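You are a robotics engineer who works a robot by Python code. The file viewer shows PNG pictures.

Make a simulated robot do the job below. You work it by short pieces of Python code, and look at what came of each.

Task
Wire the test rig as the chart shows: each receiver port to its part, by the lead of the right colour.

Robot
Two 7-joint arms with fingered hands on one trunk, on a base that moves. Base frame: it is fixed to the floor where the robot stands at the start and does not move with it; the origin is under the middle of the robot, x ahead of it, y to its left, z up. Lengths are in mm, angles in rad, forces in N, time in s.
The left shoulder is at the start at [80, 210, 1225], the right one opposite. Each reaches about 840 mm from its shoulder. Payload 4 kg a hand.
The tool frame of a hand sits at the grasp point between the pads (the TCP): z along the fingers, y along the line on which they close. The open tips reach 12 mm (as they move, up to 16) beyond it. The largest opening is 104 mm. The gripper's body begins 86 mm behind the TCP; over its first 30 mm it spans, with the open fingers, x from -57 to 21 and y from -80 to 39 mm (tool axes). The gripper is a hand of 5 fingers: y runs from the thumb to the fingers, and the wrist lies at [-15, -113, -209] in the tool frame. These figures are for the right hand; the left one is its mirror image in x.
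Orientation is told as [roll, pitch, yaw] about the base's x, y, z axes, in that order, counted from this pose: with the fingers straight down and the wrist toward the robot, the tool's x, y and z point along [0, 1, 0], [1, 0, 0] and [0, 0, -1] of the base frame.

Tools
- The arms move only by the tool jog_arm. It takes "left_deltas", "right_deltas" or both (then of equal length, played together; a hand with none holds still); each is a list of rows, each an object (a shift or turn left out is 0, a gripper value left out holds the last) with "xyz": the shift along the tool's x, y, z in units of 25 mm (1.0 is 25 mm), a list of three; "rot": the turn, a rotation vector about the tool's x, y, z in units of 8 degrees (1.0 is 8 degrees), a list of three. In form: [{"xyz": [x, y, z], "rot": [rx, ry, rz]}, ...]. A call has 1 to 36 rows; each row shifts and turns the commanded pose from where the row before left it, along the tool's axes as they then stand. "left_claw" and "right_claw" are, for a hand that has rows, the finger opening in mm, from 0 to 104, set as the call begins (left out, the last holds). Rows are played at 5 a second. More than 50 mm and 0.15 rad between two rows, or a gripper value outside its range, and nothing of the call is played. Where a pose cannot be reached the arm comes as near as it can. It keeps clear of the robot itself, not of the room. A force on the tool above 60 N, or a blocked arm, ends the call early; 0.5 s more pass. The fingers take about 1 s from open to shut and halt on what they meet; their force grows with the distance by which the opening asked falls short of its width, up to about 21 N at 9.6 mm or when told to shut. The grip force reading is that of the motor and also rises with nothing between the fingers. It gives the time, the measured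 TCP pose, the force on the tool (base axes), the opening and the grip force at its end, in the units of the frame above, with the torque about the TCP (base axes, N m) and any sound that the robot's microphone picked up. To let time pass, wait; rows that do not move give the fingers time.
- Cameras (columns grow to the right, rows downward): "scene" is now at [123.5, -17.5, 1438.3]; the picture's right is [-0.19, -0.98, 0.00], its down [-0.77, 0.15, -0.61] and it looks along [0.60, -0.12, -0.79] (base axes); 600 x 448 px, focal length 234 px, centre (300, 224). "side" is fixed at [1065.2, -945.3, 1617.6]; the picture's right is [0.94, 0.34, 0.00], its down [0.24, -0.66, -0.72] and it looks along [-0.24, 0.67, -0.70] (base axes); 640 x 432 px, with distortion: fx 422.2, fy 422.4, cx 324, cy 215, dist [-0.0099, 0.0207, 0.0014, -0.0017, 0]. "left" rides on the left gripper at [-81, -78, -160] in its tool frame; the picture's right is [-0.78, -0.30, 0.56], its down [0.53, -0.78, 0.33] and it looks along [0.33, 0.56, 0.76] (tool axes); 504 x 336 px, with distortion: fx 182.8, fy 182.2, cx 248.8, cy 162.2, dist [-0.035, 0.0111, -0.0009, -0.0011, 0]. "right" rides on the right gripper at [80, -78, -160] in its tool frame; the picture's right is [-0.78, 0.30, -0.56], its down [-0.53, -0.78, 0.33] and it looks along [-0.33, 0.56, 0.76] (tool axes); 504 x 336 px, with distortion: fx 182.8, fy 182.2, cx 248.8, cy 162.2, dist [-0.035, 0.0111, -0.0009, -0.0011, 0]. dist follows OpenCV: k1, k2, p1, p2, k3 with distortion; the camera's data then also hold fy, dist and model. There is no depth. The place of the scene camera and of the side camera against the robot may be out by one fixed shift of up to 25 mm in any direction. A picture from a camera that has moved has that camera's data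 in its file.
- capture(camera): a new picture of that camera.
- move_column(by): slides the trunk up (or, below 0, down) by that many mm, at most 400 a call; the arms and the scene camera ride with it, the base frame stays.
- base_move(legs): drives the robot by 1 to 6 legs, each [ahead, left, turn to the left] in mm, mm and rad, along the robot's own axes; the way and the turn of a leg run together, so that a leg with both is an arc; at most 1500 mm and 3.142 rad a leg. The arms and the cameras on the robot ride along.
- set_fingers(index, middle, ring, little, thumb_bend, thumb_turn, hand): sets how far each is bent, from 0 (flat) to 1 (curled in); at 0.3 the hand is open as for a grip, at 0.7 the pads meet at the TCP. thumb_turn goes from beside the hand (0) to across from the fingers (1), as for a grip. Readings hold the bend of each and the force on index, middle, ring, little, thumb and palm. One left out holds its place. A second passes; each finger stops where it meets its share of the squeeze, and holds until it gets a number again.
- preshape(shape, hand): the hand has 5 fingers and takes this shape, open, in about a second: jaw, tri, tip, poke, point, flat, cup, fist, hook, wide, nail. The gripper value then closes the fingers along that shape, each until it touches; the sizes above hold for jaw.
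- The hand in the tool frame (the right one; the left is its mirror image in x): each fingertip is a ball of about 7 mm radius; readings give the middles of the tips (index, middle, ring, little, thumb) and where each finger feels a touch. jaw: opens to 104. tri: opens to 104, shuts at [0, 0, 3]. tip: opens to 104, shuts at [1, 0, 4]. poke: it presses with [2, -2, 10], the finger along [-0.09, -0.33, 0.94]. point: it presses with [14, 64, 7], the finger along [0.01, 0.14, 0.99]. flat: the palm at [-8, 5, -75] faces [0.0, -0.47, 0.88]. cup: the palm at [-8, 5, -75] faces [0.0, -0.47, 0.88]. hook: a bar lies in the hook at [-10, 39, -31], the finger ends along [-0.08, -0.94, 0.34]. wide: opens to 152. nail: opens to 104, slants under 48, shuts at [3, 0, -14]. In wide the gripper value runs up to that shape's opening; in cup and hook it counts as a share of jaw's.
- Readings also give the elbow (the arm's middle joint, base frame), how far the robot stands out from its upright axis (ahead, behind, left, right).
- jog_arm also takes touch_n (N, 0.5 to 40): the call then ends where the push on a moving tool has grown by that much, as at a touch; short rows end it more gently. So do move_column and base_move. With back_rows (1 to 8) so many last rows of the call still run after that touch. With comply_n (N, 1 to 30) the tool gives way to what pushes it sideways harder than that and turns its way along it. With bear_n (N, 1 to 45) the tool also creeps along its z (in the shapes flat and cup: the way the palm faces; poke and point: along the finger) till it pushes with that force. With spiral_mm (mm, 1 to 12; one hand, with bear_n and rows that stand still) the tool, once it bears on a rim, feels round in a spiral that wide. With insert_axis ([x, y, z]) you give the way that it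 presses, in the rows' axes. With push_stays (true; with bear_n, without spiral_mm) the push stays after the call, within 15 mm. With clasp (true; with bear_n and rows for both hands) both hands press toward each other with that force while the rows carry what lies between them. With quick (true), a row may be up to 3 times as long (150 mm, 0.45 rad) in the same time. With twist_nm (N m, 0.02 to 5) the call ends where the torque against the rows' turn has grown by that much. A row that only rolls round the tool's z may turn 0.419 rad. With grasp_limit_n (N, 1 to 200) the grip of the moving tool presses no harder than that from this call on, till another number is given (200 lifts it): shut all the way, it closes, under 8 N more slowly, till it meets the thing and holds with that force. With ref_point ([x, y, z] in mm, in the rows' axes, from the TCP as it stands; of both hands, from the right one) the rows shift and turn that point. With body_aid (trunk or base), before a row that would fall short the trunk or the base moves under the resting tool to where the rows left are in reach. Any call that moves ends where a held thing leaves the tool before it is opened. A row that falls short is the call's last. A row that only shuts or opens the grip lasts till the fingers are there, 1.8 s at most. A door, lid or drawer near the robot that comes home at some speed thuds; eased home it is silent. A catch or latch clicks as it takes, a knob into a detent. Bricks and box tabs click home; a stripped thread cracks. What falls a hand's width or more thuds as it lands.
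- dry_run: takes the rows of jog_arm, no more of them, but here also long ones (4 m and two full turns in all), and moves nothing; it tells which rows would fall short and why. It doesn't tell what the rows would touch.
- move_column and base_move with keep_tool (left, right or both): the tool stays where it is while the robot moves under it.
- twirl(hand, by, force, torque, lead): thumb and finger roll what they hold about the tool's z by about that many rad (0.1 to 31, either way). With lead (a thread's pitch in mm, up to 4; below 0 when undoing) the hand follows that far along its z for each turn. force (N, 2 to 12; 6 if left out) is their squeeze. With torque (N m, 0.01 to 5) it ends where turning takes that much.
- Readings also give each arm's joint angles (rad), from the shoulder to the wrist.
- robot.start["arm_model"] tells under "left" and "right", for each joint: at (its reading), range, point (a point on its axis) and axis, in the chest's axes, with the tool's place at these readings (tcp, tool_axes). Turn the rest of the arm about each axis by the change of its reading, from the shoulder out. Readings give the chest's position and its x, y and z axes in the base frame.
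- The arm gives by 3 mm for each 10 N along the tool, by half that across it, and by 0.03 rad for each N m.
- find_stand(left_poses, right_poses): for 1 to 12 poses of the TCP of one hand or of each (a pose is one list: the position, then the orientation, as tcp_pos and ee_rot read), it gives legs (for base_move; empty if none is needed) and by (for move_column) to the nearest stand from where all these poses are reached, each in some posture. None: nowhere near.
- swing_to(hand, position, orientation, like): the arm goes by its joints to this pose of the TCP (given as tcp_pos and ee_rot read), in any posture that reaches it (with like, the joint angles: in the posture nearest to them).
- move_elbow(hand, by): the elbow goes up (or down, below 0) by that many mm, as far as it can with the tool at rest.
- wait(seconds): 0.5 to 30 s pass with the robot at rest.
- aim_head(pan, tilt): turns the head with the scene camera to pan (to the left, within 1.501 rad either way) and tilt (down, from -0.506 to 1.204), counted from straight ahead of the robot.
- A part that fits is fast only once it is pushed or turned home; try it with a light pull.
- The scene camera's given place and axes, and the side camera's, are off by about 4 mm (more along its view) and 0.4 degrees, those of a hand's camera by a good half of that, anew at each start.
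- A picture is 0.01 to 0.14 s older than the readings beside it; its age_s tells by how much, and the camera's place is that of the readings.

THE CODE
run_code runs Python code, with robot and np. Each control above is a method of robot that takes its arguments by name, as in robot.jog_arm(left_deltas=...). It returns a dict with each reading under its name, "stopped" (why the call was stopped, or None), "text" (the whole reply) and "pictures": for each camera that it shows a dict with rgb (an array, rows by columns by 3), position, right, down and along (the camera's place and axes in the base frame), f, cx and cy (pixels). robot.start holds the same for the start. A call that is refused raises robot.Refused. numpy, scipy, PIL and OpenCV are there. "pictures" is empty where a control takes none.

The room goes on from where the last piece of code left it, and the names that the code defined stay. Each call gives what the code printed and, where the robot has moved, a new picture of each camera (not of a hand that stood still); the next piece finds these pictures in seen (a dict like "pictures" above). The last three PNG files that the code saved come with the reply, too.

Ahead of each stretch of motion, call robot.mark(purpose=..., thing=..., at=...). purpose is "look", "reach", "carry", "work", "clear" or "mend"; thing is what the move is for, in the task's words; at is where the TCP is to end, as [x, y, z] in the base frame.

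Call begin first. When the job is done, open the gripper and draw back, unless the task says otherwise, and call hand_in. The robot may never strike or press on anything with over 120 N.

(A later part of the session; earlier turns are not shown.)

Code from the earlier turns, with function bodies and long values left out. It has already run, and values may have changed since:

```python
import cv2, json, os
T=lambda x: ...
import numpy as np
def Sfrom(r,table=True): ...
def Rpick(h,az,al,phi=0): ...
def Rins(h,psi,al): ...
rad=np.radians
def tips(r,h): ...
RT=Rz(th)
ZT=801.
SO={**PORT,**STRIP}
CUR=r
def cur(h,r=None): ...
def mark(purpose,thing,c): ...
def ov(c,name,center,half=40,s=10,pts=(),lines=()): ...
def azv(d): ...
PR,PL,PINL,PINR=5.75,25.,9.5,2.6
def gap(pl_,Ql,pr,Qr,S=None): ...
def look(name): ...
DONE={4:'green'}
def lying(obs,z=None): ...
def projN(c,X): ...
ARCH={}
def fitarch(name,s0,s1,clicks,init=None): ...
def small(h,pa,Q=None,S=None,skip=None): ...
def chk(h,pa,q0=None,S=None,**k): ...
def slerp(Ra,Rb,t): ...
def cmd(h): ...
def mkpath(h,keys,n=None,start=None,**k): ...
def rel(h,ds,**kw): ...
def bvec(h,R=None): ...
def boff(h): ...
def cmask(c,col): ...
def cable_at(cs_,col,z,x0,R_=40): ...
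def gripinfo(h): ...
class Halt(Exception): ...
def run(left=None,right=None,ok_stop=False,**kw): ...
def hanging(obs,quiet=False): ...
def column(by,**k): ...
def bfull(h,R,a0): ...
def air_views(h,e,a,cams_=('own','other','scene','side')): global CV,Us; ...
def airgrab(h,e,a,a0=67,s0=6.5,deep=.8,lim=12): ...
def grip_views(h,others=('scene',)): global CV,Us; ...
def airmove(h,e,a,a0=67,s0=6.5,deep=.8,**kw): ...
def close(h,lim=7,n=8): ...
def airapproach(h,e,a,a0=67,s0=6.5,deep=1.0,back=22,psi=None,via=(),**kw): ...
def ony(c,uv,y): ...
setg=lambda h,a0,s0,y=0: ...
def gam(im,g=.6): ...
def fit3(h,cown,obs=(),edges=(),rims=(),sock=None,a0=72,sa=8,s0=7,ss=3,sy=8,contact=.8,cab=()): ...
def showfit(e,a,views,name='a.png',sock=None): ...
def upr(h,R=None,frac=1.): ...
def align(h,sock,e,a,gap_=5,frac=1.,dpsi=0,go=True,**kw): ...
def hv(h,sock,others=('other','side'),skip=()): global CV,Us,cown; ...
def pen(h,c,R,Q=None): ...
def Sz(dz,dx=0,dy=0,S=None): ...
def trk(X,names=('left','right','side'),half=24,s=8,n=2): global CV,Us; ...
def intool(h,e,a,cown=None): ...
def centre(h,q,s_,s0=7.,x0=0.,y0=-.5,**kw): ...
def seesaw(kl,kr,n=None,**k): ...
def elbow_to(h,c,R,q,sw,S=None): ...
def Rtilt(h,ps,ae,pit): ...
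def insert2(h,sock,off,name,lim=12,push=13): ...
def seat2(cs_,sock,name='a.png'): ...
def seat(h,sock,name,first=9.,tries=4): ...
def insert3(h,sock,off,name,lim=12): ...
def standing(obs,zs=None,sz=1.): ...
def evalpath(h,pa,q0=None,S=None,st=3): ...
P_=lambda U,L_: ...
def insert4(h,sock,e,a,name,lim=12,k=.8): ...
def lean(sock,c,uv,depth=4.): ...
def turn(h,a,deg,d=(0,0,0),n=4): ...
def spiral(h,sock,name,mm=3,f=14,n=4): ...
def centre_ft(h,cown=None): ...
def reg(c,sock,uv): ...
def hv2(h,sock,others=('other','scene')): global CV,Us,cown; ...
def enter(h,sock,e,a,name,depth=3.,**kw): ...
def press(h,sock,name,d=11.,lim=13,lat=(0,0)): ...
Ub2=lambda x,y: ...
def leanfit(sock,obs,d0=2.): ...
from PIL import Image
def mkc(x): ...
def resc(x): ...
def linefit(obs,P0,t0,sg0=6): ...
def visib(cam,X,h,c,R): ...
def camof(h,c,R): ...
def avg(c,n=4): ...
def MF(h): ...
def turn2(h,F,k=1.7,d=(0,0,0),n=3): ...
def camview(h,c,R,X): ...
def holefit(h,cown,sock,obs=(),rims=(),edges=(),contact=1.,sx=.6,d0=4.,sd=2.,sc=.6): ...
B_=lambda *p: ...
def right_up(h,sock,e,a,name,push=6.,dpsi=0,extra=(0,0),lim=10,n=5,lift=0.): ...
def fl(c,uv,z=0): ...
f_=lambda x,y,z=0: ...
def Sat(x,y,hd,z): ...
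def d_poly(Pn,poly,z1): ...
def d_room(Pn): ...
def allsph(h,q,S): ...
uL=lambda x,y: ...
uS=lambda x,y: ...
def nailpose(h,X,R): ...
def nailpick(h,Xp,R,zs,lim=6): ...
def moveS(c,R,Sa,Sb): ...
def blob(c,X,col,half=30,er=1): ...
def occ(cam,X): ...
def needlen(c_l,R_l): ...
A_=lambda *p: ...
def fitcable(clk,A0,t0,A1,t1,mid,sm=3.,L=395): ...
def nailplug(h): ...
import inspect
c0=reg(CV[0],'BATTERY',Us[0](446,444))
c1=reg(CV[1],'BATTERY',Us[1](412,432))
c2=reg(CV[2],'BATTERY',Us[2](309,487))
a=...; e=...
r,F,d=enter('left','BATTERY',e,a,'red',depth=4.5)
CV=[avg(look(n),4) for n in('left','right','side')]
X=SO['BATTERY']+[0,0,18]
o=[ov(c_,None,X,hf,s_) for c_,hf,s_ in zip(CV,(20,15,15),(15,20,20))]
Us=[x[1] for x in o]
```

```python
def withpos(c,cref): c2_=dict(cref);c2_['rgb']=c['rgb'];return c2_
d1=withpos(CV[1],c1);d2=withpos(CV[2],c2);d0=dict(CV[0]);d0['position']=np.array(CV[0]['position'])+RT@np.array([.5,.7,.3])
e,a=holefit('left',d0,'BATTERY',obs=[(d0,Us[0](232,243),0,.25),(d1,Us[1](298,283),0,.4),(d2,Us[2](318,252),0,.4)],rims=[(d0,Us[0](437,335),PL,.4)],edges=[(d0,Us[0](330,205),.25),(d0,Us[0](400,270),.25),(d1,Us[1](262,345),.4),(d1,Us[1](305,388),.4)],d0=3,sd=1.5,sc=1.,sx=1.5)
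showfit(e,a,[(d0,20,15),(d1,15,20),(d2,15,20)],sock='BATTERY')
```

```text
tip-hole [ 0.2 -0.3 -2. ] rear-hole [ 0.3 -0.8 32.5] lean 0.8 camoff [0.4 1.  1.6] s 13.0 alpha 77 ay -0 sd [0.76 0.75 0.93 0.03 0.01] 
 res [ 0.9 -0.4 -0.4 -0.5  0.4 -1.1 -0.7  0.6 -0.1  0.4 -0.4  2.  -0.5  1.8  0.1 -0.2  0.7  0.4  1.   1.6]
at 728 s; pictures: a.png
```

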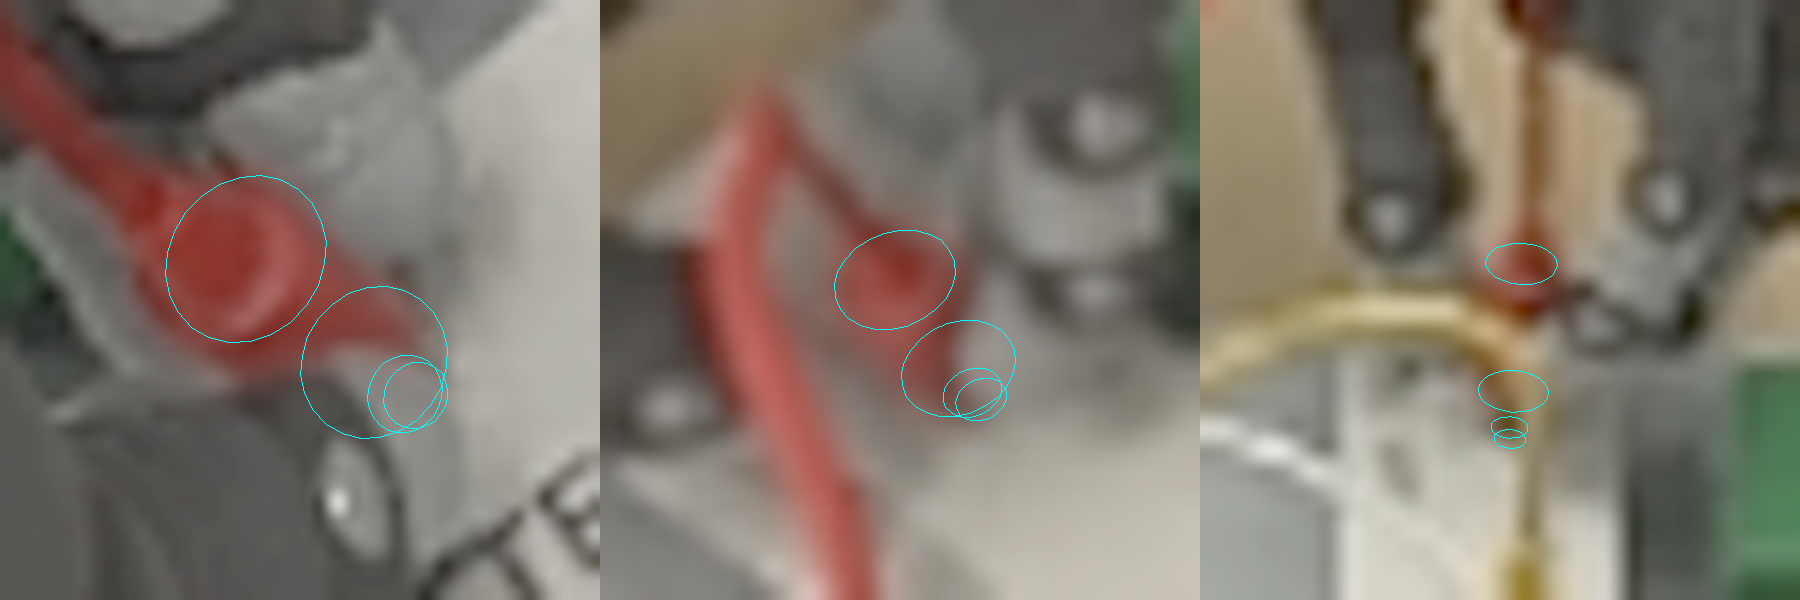

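```python
ok=right_up('left','BATTERY',e,a,'red',push=10,extra=(-.5,-.05),lim=11);gripinfo('left');print(CUR['text'][-300:])
CV=[look(n) for n in('left','right','side')]
o=[ov(c_,None,X,hf,s_) for c_,hf,s_ in zip(CV,(20,15,15),(15,20,20))];Us=[x[1] for x in o];Image.fromarray(np.hstack([gam(x[0]) for x in o])).save('a.png')
```

```text
move [-0.5  0.3  0. ] hcl 47
no snap MF [0.65 0.77 8.61] z 10.1 [5.5, 10.4, 0.1, 0.0, 10.4, 0.1] 
  tips [[-7.7, 10.1, 3.3], [9.4, 12.3, 3.5], [-0.3, -7.3, 1.9]] touch [[-4.0, 7.7, 2.6], [6.0, 9.1, 8.1], None, None, [1.0, -3.3, 2.6]] [5.5, 10.4, 0.1, 0.0, 10.4, 0.1]
-3.316]
trunk travel left (down, up): [-801.0, 39.0]
robot x, y, heading: [488.2, -132.7, 0.298]
stands out: [461.0, 270.0, 518.0, 483.0]
chest position: [487.3, -130.2, 1425.9]
chest axes: [[0.9561, 0.2931, -0.0013], [-0.2931, 0.9561, -0.0002], [0.0012, 0.0006, 1.0]]
head pan, tilt: [-0.002, 1.199]
at 731 s; pictures: scene, left, side, a.png
```

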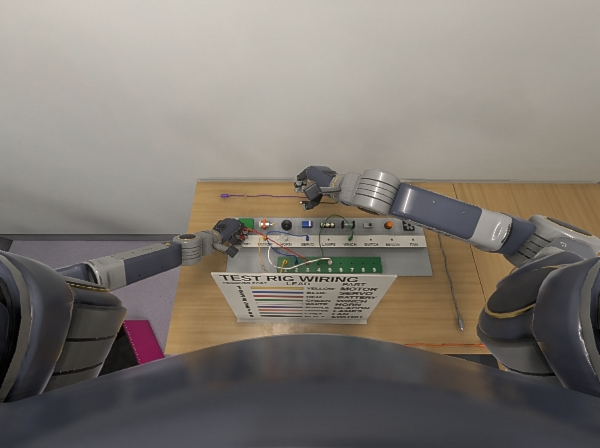

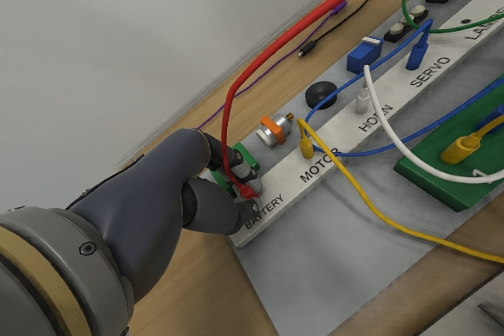

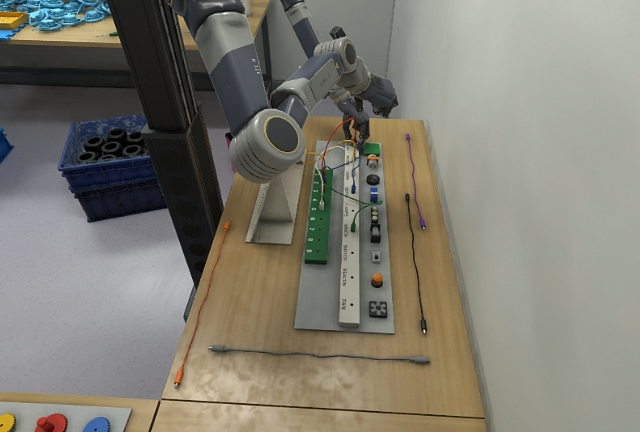

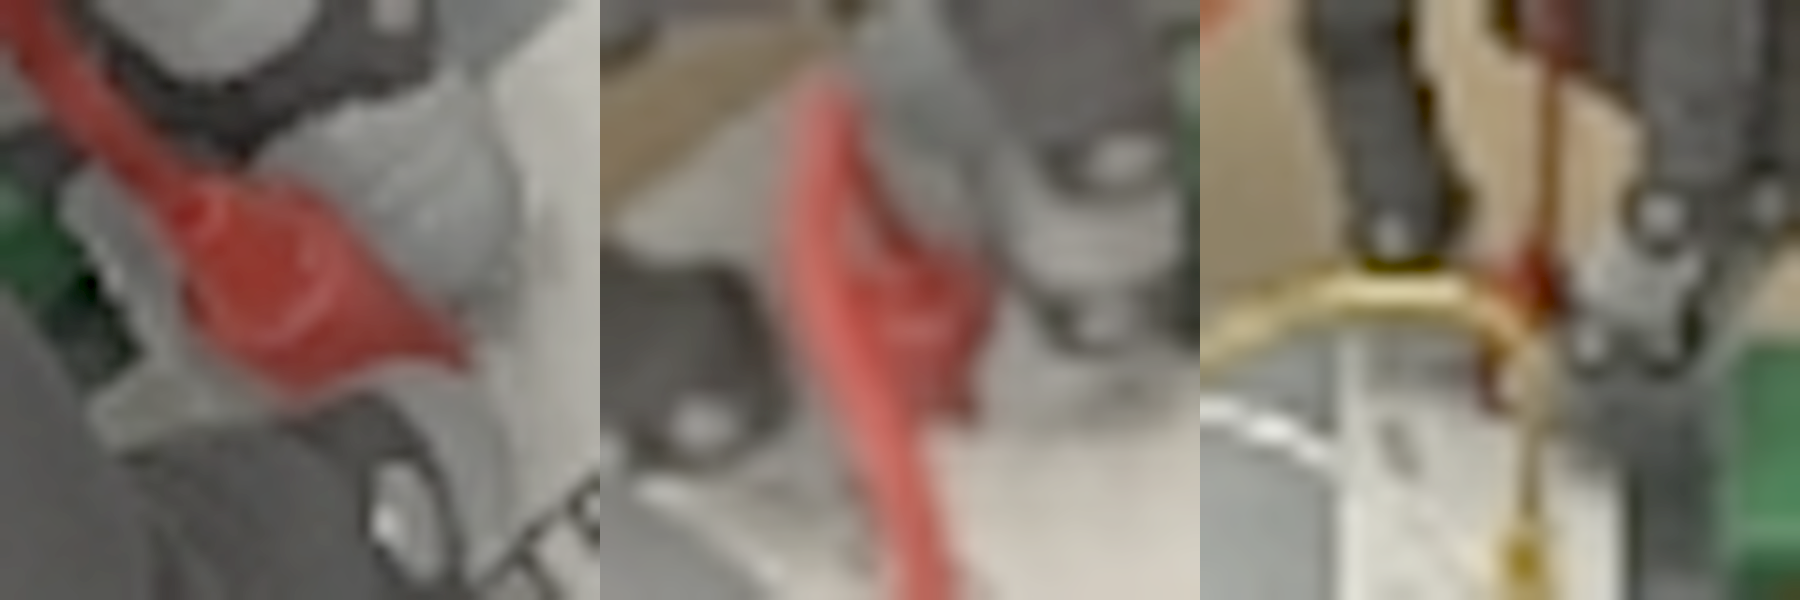

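```python
CV=[avg(c,5) for c in CV]
o=[ov(c_,None,X,hf,s_) for c_,hf,s_ in zip(CV,(20,15,15),(15,20,20))];Us=[x[1] for x in o];Image.fromarray(np.hstack([gam(x[0]) for x in o])).save('b.png')
d1=withpos(CV[1],c1);d2=withpos(CV[2],c2);d0=dict(CV[0]);d0['position']=np.array(CV[0]['position'])+RT@np.array([.3,.2,-.5])
e,a=holefit('left',d0,'BATTERY',obs=[(d0,Us[0](264,268),0,.25),(d1,Us[1](320,298),0,.5),(d2,Us[2](332,280),0,.5)],rims=[(d0,Us[0](470,362),PL,.4)],edges=[(d0,Us[0](355,235),.25),(d0,Us[0](430,313),.25),(d0,Us[0](235,360),.3)],d0=4,sd=2.5,sc=1.,sx=.6,contact=2)
showfit(e,a,[(d0,20,15),(d1,15,20),(d2,15,20)],sock='BATTERY');print((T(tips(CUR,'left'))-SO['BATTERY']).round(1))
```

```text
tip-hole [-0.1  0.1 -7.5] rear-hole [ 1.1 -1.2 26.9] lean 3.0 camoff [-0.6  0.7 -0.2] s 17.2 alpha 76 ay -2 sd [0.56 0.51 1.2  0.02 0.01] 
 res [-0.  -0.  -0.  -0.2 -0.7 -0.6  0.2 -0.2 -0.3 -0.1  0.9  0.4  0.9 -0.1  0.2 -1.4 -0.6  0.7 -0.2]
[[  3.2 -11.1  11.9]
 [  9.7   4.4   8. ]
 [  0.5  37.8  71.3]
 [  3.6  50.7  73.7]
 [-11.6   0.8  11.7]]
at 731 s; pictures: b.png, a.png
```

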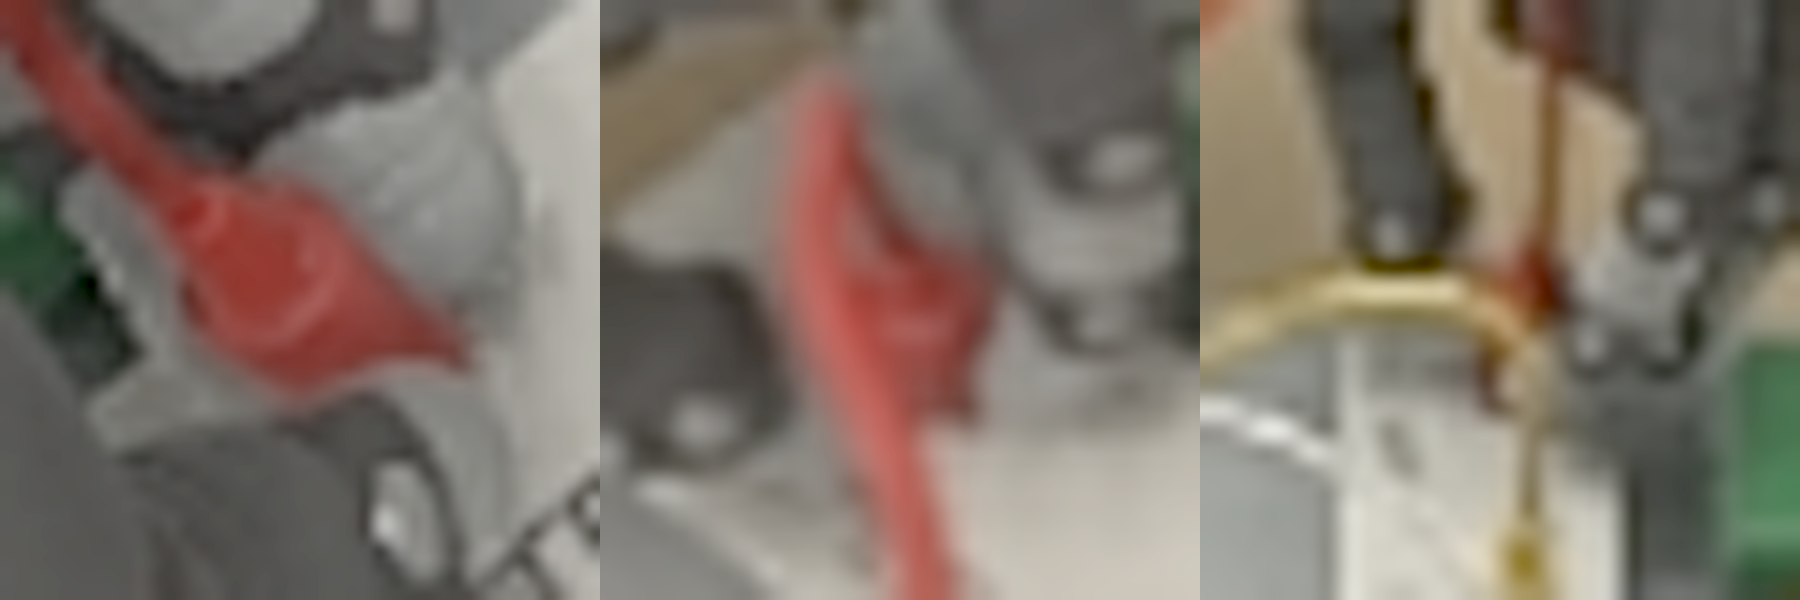

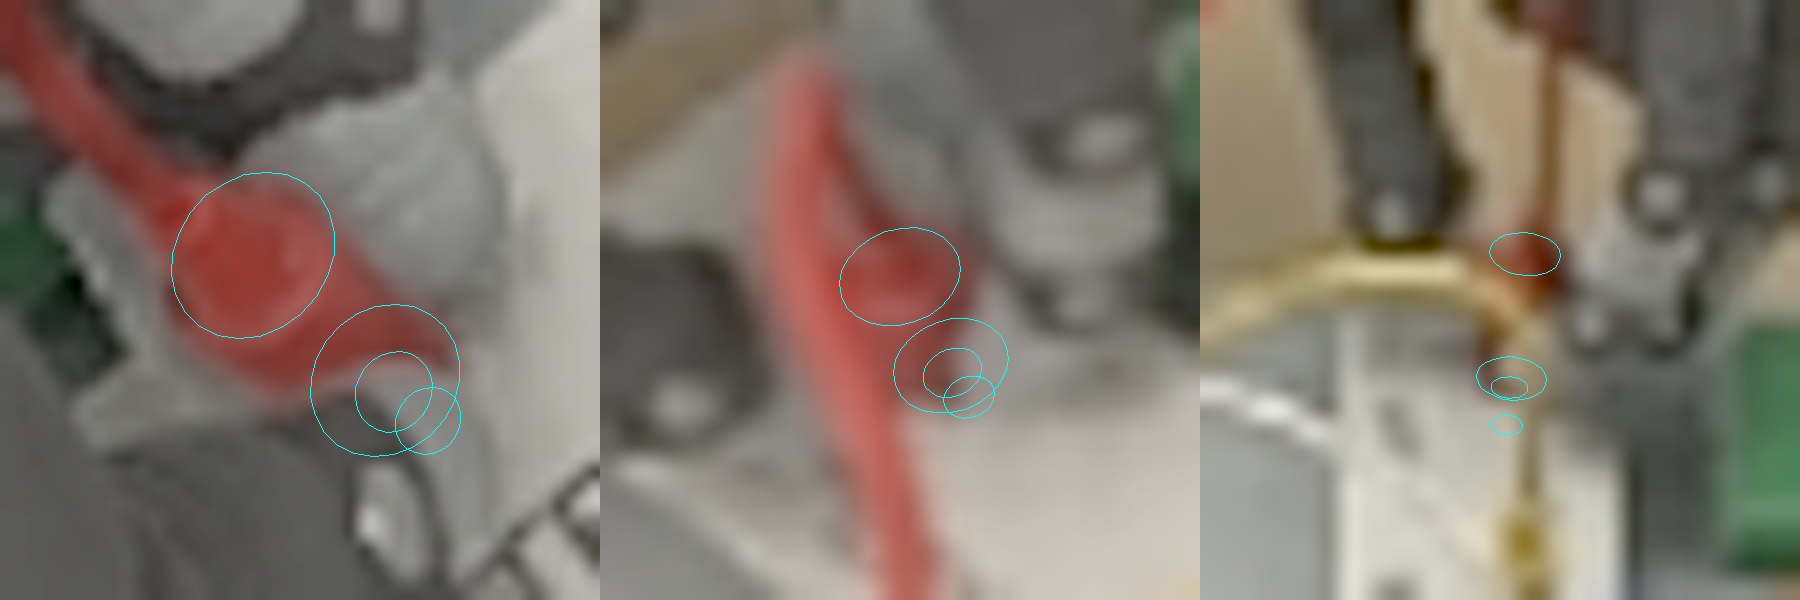

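```python
w0=CUR['left_grip_width'];print(w0)
mark('work','red lead into BATTERY',SO['BATTERY']+[0,0,20])
r=rel('left',[[-.2,.3,1.5],[0,0,1.]],hs=())
r=rel('left',[[0,0,0]]*2+[[0,0,2.5]]*3+[[0,0,0]],left_claw=max(w0,6)+6);gripinfo('left');print(MF('left'),(T(tips(CUR,'left'))-SO['BATTERY']).round(1)[[0,1,4]])
CV=[avg(look(n),3) for n in('left','right','side')]
o=[ov(c_,None,X,hf,s_) for c_,hf,s_ in zip(CV,(20,15,15),(15,20,20))];Us=[x[1] for x in o];Image.fromarray(np.hstack([gam(x[0]) for x in o])).save('a.png')
```

```text
6.5
NOTE ['heard: snap']
left c [786.8 -62.3 840.3] sw 80 jm 0.05 armcl 56 F [ 0.1 -0.1 -0.3] w 12.8 ff [0.0, 0.1]
  tips [[-8.6, 13.4, 3.7], [9.1, 13.8, 4.0], [0.1, -14.0, 3.3]] touch [None, [4.8, 7.9, 4.8], None, None, None] [0.0, 0.4, 0.0, 0.0, 0.1, 0.1]
None [[  6.2 -11.5  18.7]
 [ 11.2   5.   14.7]
 [-17.9   4.   17.4]]
at 734 s; pictures: scene, left, side, a.png
```

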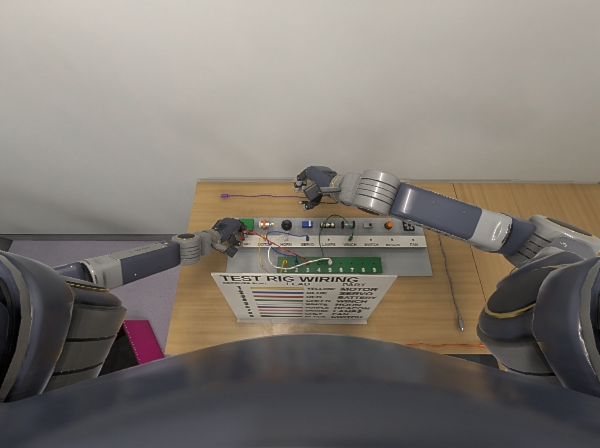

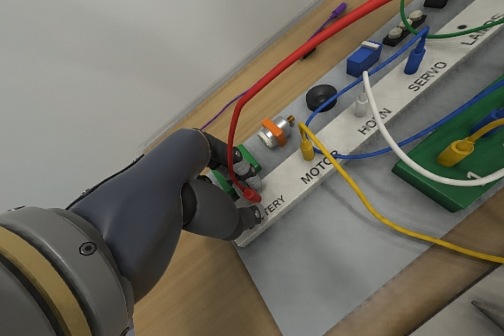

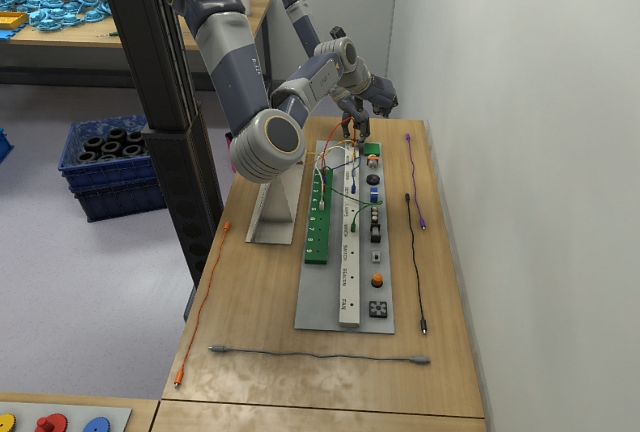

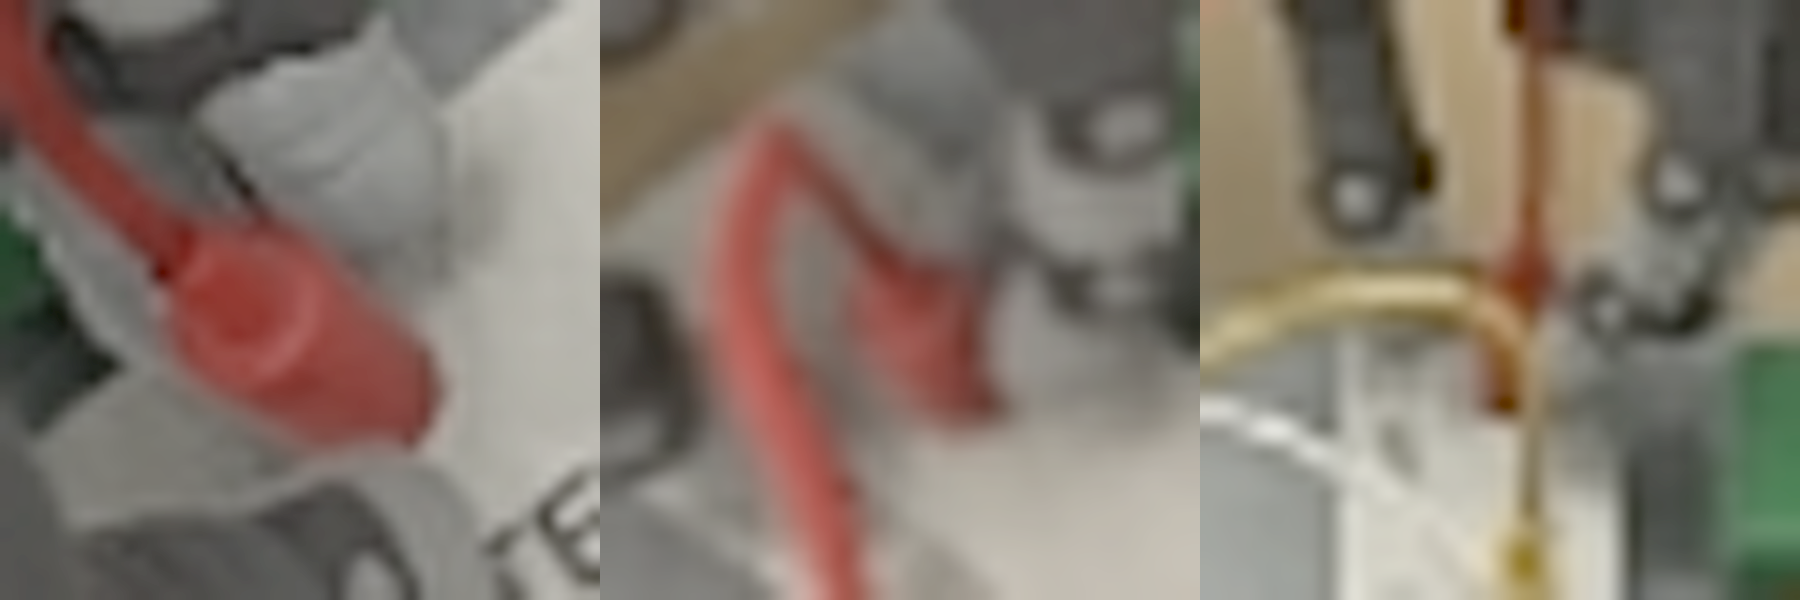

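```python
d1=withpos(CV[1],c1);d2=withpos(CV[2],c2);d0=dict(CV[0]);d0['position']=np.array(CV[0]['position'])+RT@np.array([.3,.2,-.5])
sv=CUR['left_touch'];CUR['left_touch']=[None]*5
e,a=holefit('left',d0,'BATTERY',obs=[(d0,Us[0](247,305),0,.25),(d0,Us[0](364,392),PL,.3),(d1,Us[1](316,305),0,.5),(d2,Us[2](320,282),0,.5)],rims=[(d1,Us[1](370,428),PL,.4),(d2,Us[2](305,416),PL,.4)],d0=7,sd=4,sc=1.,sx=.4);CUR['left_touch']=sv
print({k:(v[::max(1,len(v)//6)].round(0).tolist()) for k,v in ARCH.items()})
```

```text
tip-hole [ 0.4  0.2 -8.2] rear-hole [-0.5  0.1 26.3] lean 1.5 camoff [0.7 2.3 0.5] s 9.9 alpha 77 ay 2 sd [0.36 0.37 1.03 0.02 0.02] 
 res [-0.2 -0.7  1.1  0.7 -1.7 -0.3 -0.6 -1.  -0.6 -0.5  1.   0.5 -0.3  0.7  2.3  0.5]
{'green': [[706.0, -329.0, 848.0], [745.0, -329.0, 898.0], [837.0, -332.0, 885.0], [870.0, -369.0, 901.0], [867.0, -398.0, 919.0], [835.0, -425.0, 915.0], [798.0, -443.0, 883.0]], 'blue': [[705.0, -253.0, 848.0], [719.0, -246.0, 895.0], [777.0, -190.0, 842.0], [815.0, -162.0, 826.0], [833.0, -163.0, 843.0], [810.0, -212.0, 869.0], [789.0, -277.0, 874.0]], 'white': [[706.0, -367.0, 848.0], [706.0, -335.0, 897.0], [681.0, -263.0, 890.0], [669.0, -215.0, 879.0], [686.0, -181.0, 880.0], [741.0, -176.0, 900.0], [787.0, -204.0, 886.0]], 'yellow': [[791.0, -138.0, 848.0], [774.0, -139.0, 885.0], [738.0, -140.0, 891.0], [693.0, -145.0, 888.0], [654.0, -158.0, 886.0], [640.0, -181.0, 893.0], [679.0, -211.0, 901.0]]}
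at 734 s; pictures: none, as the robot has not moved
```

```python
cl,Rl=cmd('left');b=bvec('left',Rl) if False else bfull('left',Rl,77);b[2]=0;b/=np.linalg.norm(b);print(b)
pa=mkpath('left',[(cl-b*4+[0,0,12],Rl),(cl-b*24+[0,0,42],Rl)],v=12);Q=chk('left',pa)
mark('clear','red lead',pa[-1][0]);r=run(left=pa[:0]+[cmd('left')]+pa,left_claw=24)
CV=[avg(look(n),4) for n in('left','right')];seat2(CV,'BATTERY','a.png');seat2(CV,'MOTOR','b.png')
```

```text
[-0.26 -0.97  0.  ]
left n 7 armcl 58 handcl 48 jm 0.05 err 0.0 sw [80, 83, 85] qend [ 1.33  1.08 -2.52  1.54 -0.22 -0.18  1.61]
  rig 26@0 table 49 {}
left c [791.5 -39.8 884.9] sw 85 jm 0.04 armcl 81 F [0.2 0.3 0.6] w 23.9 ff [0.0, 0.1]
  err {'left': [-1.3, 0.0, 1.5]}
left holes 0 shift [0. 0. 0.] [0. 0. 0.] rms None
right holes 2 shift [0.2 0.4 0.3] [-0.6  0.3  0.7] rms 0.03
left holes 0 shift [0. 0. 0.] [0. 0. 0.] rms None
right holes 2 shift [0.2 0.4 0.3] [-0.6  0.3  0.7] rms 0.03
at 737 s; pictures: scene, left, side, a.png, b.png
```

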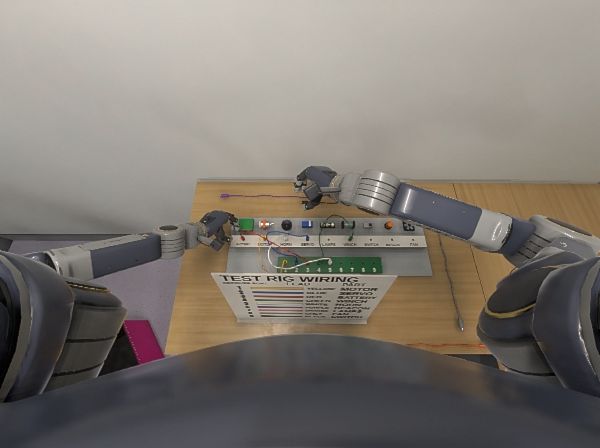

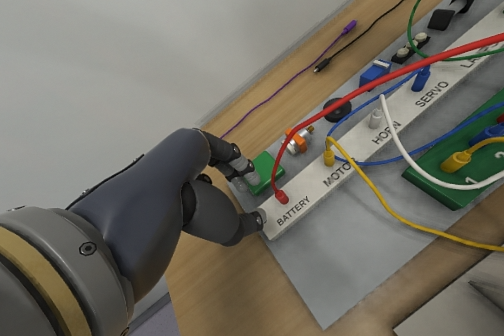

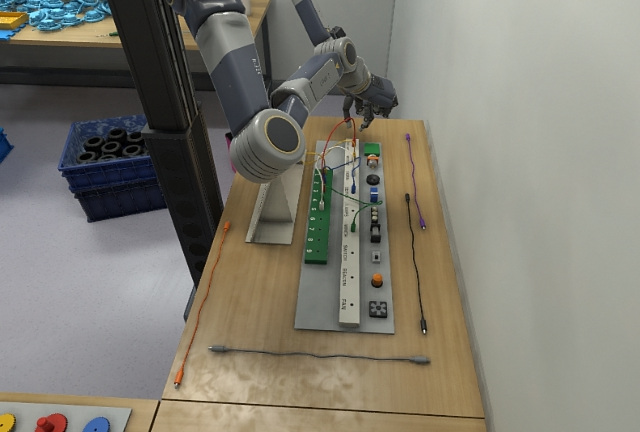

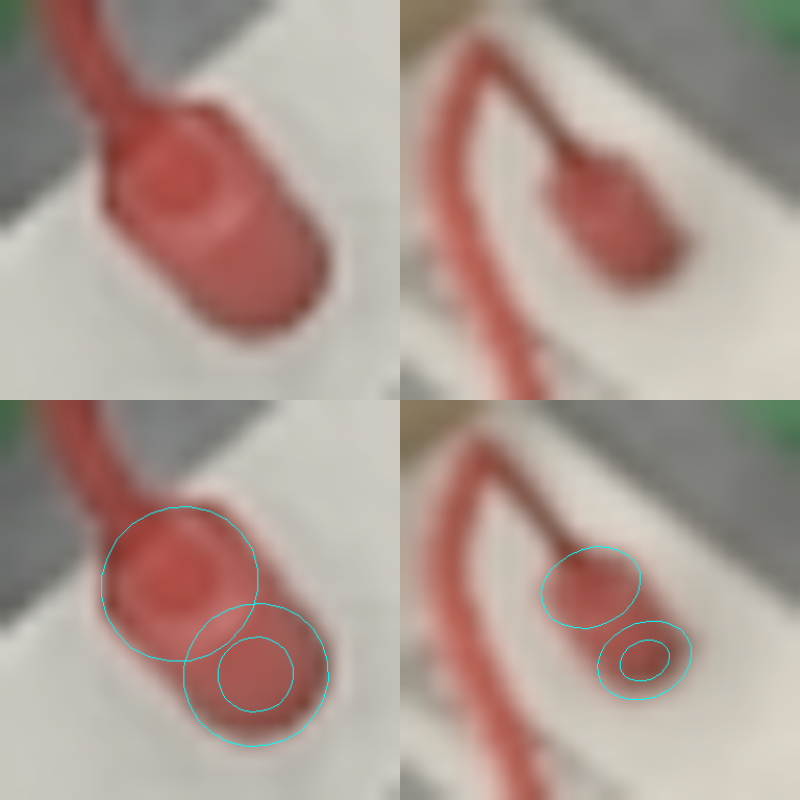

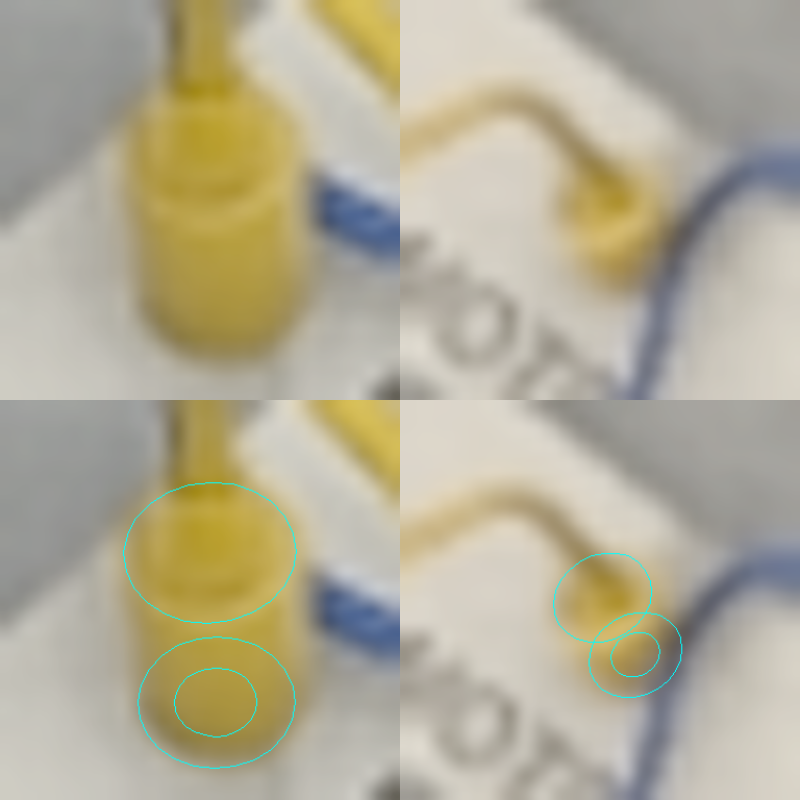

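```python
DONE['BATTERY']='red'
def redpts(c,roi=None,n=60):
    im=c['rgb'].astype(float);r_,g_,b_=im[...,0],im[...,1],im[...,2]
    m=((r_-2.1*g_)>2)&(r_>60)&(abs(g_-b_)<16)
    if roi: mm=np.zeros_like(m);mm[roi[1]:roi[3],roi[0]:roi[2]]=1;m&=mm
    yy,xx=np.nonzero(m);j=np.random.RandomState(0).permutation(len(xx))[:n];return np.c_[xx[j],yy[j]].astype(float)
cs=look('side');cl_,cr_=CV
clk=[(cl_,redpts(cl_)),(cr_,redpts(cr_)),(cs,redpts(cs,(315,110,360,175),25))]
print([len(p) for c,p in clk]);fitarch('red',3,'BATTERY',clk,init=[0,0,130])
def drawarch(c,s=2,names=None):
    im=cv2.resize(c['rgb'],None,fx=s,fy=s,interpolation=cv2.INTER_CUBIC).copy()
    for k,Cv in ARCH.items():
        if names and k not in names: continue
        for u in projN(c,Cv[::2]): cv2.circle(im,tuple(int(x) for x in (u+.5)*s),1,(0,255,255),-1)
    return im
Image.fromarray(np.hstack([drawarch(cl_,1.9),drawarch(cr_,1.9)])).save('b.png')
sc_=look('scene');X=np.array([982,-389,807.]);CV=[cl_,cs,sc_]
o=[ov(c_,None,X,20,15,pts=[X]) for c_ in CV];Us=[x[1] for x in o];Image.fromarray(np.hstack([gam(x[0]) for x in o])).save('a.png')
```

```text
[60, 60, 8]
red rms px 2.0 [[702, -287, 884], [702, -263, 927], [716, -221, 956], [731, -187, 971], [743, -167, 973], [755, -147, 970], [770, -118, 961], [784, -85, 932]]
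at 737 s; pictures: b.png, a.png
```

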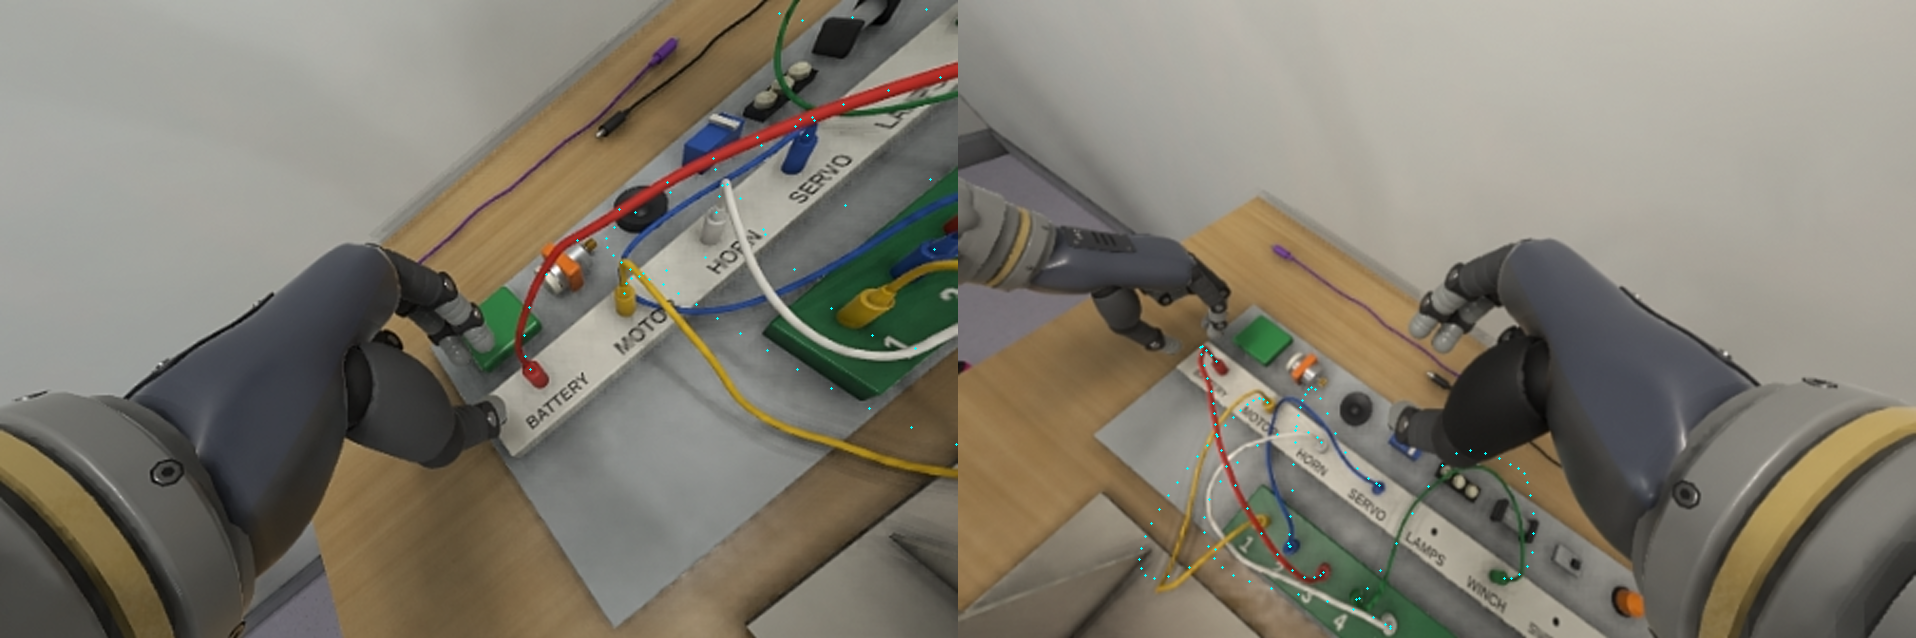

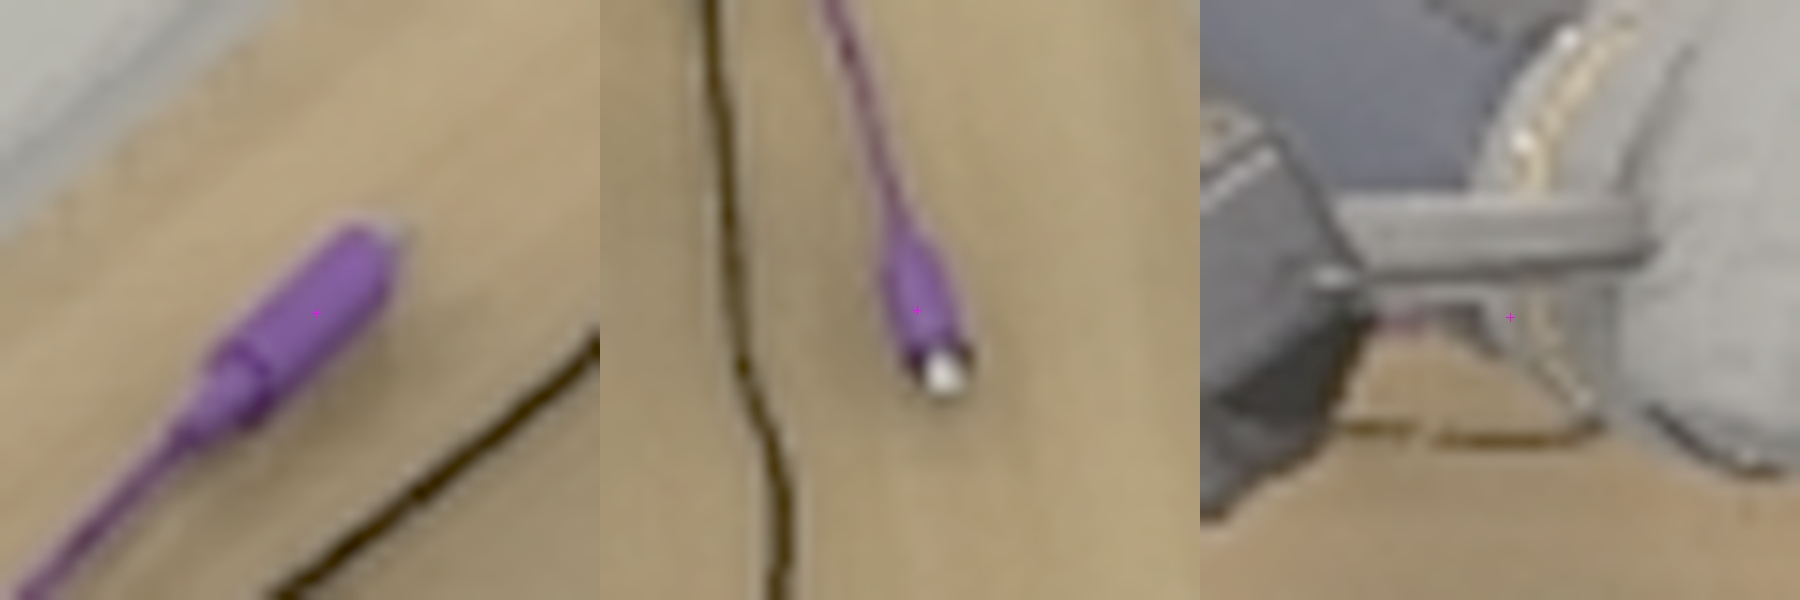

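```python
eP,azP=lying([(CV[0],Us[0](243,390),Us[0](372,255)),(CV[1],Us[1](312,258),Us[1](338,360))],z=ZT+PR)
S0=Sfrom(CUR);print(S0[0]);cl,Rl=cmd('left');cr,Rr=cmd('right')
Xp=eP+azv(azP)*12 if True else None;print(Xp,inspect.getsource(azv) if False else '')
# left travel pose
for (cw,psw) in [([800,-70,1150],70),([800,-100,1130],80),([780,-40,1180],60)]:
    Rw=Rins('left',rad(psw),rad(75));pl=mkpath('left',[(cl+[20,10,110],slerp(Rl,Rw,.2)),(np.array(cw,float),Rw)],v=30);d,Ql=evalpath('left',pl);print(cw,d,Ql[-1].round(2),gap(pl,Ql,[cur('right')],[np.array(CUR['right_joint angles'])]));small('left',pl,Ql)
    for yb,zt_ in[(-330,1426),(-420,1426),(-515,1426),(-515,1360)]:
        S1=Sat(429,yb,0,zt_);p_=moveS(*pl[-1],S0,S1);d,_=evalpath('left',[p_]*2,q0=Ql[-1],S=S1);print('    ',yb,zt_,p_[0].round(0),d['arm'],d['hcl'])
for yb,zt_ in[(-515,1380),(-515,1350),(-460,1360),(-268,1370)]:
    S1=Sat(429,yb,0,zt_);st=moveS(cr,Rr,S0,S1)
    for phi in(0,-10):
        Rp=Rpick('right',rad(azP),rad(5),rad(phi));cp=Xp+Rp[:,2]*17
        pr=mkpath('right',[(cp+[-10,0,110],Rp),(cp,Rp)],start=st);d,Q=evalpath('right',pr,S=S1);print(yb,zt_,phi,Rp[:,2].round(2),d,Q[-1].round(2))
```

```text
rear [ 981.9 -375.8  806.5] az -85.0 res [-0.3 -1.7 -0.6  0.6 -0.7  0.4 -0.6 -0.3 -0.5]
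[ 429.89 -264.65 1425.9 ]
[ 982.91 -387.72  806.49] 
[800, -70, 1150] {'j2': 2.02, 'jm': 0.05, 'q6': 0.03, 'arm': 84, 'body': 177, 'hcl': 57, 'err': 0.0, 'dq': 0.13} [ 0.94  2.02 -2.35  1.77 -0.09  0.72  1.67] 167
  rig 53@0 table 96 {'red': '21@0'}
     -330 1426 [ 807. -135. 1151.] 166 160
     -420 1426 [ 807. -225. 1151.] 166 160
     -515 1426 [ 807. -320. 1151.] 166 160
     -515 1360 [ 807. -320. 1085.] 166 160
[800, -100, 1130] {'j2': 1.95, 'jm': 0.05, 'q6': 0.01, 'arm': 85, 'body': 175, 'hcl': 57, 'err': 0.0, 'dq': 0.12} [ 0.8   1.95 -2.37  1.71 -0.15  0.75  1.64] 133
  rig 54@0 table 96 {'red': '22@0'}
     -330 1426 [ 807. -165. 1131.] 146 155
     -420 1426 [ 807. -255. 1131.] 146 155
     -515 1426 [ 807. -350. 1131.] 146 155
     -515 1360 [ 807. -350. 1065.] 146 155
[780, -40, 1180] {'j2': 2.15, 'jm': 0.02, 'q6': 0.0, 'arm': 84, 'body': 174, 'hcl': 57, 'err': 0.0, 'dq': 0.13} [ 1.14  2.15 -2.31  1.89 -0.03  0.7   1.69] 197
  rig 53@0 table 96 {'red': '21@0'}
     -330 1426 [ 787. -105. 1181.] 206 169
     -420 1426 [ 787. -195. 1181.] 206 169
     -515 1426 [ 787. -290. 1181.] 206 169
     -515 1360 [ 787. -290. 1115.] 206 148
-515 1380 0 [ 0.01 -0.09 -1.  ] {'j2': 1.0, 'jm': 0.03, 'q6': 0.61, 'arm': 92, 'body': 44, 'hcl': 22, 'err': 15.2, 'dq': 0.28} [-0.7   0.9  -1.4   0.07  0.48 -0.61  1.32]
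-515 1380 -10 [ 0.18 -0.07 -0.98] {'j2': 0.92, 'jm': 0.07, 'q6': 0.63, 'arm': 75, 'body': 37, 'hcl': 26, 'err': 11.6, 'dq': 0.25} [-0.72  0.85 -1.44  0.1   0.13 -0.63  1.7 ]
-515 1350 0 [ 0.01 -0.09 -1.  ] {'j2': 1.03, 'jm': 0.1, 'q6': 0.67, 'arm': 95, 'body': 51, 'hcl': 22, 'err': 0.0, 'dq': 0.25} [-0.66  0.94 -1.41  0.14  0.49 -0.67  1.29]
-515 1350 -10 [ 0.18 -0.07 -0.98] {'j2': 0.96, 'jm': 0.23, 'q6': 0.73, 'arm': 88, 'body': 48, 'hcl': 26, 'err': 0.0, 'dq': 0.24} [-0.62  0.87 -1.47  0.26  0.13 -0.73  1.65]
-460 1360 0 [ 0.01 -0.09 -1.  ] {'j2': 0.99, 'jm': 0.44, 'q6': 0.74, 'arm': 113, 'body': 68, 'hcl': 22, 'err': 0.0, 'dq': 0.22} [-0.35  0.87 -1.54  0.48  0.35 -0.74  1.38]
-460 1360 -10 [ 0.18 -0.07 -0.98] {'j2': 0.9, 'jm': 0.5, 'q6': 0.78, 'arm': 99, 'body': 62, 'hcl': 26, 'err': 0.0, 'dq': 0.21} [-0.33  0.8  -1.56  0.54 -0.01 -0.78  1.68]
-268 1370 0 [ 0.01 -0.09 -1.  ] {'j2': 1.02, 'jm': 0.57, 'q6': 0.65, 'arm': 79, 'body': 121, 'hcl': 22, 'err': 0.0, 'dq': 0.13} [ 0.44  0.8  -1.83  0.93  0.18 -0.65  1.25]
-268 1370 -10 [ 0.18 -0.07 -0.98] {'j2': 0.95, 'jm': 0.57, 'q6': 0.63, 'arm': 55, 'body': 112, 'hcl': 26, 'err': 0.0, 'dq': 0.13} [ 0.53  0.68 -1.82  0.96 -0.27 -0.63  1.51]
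at 737 s; pictures: none, as the robot has not moved
```

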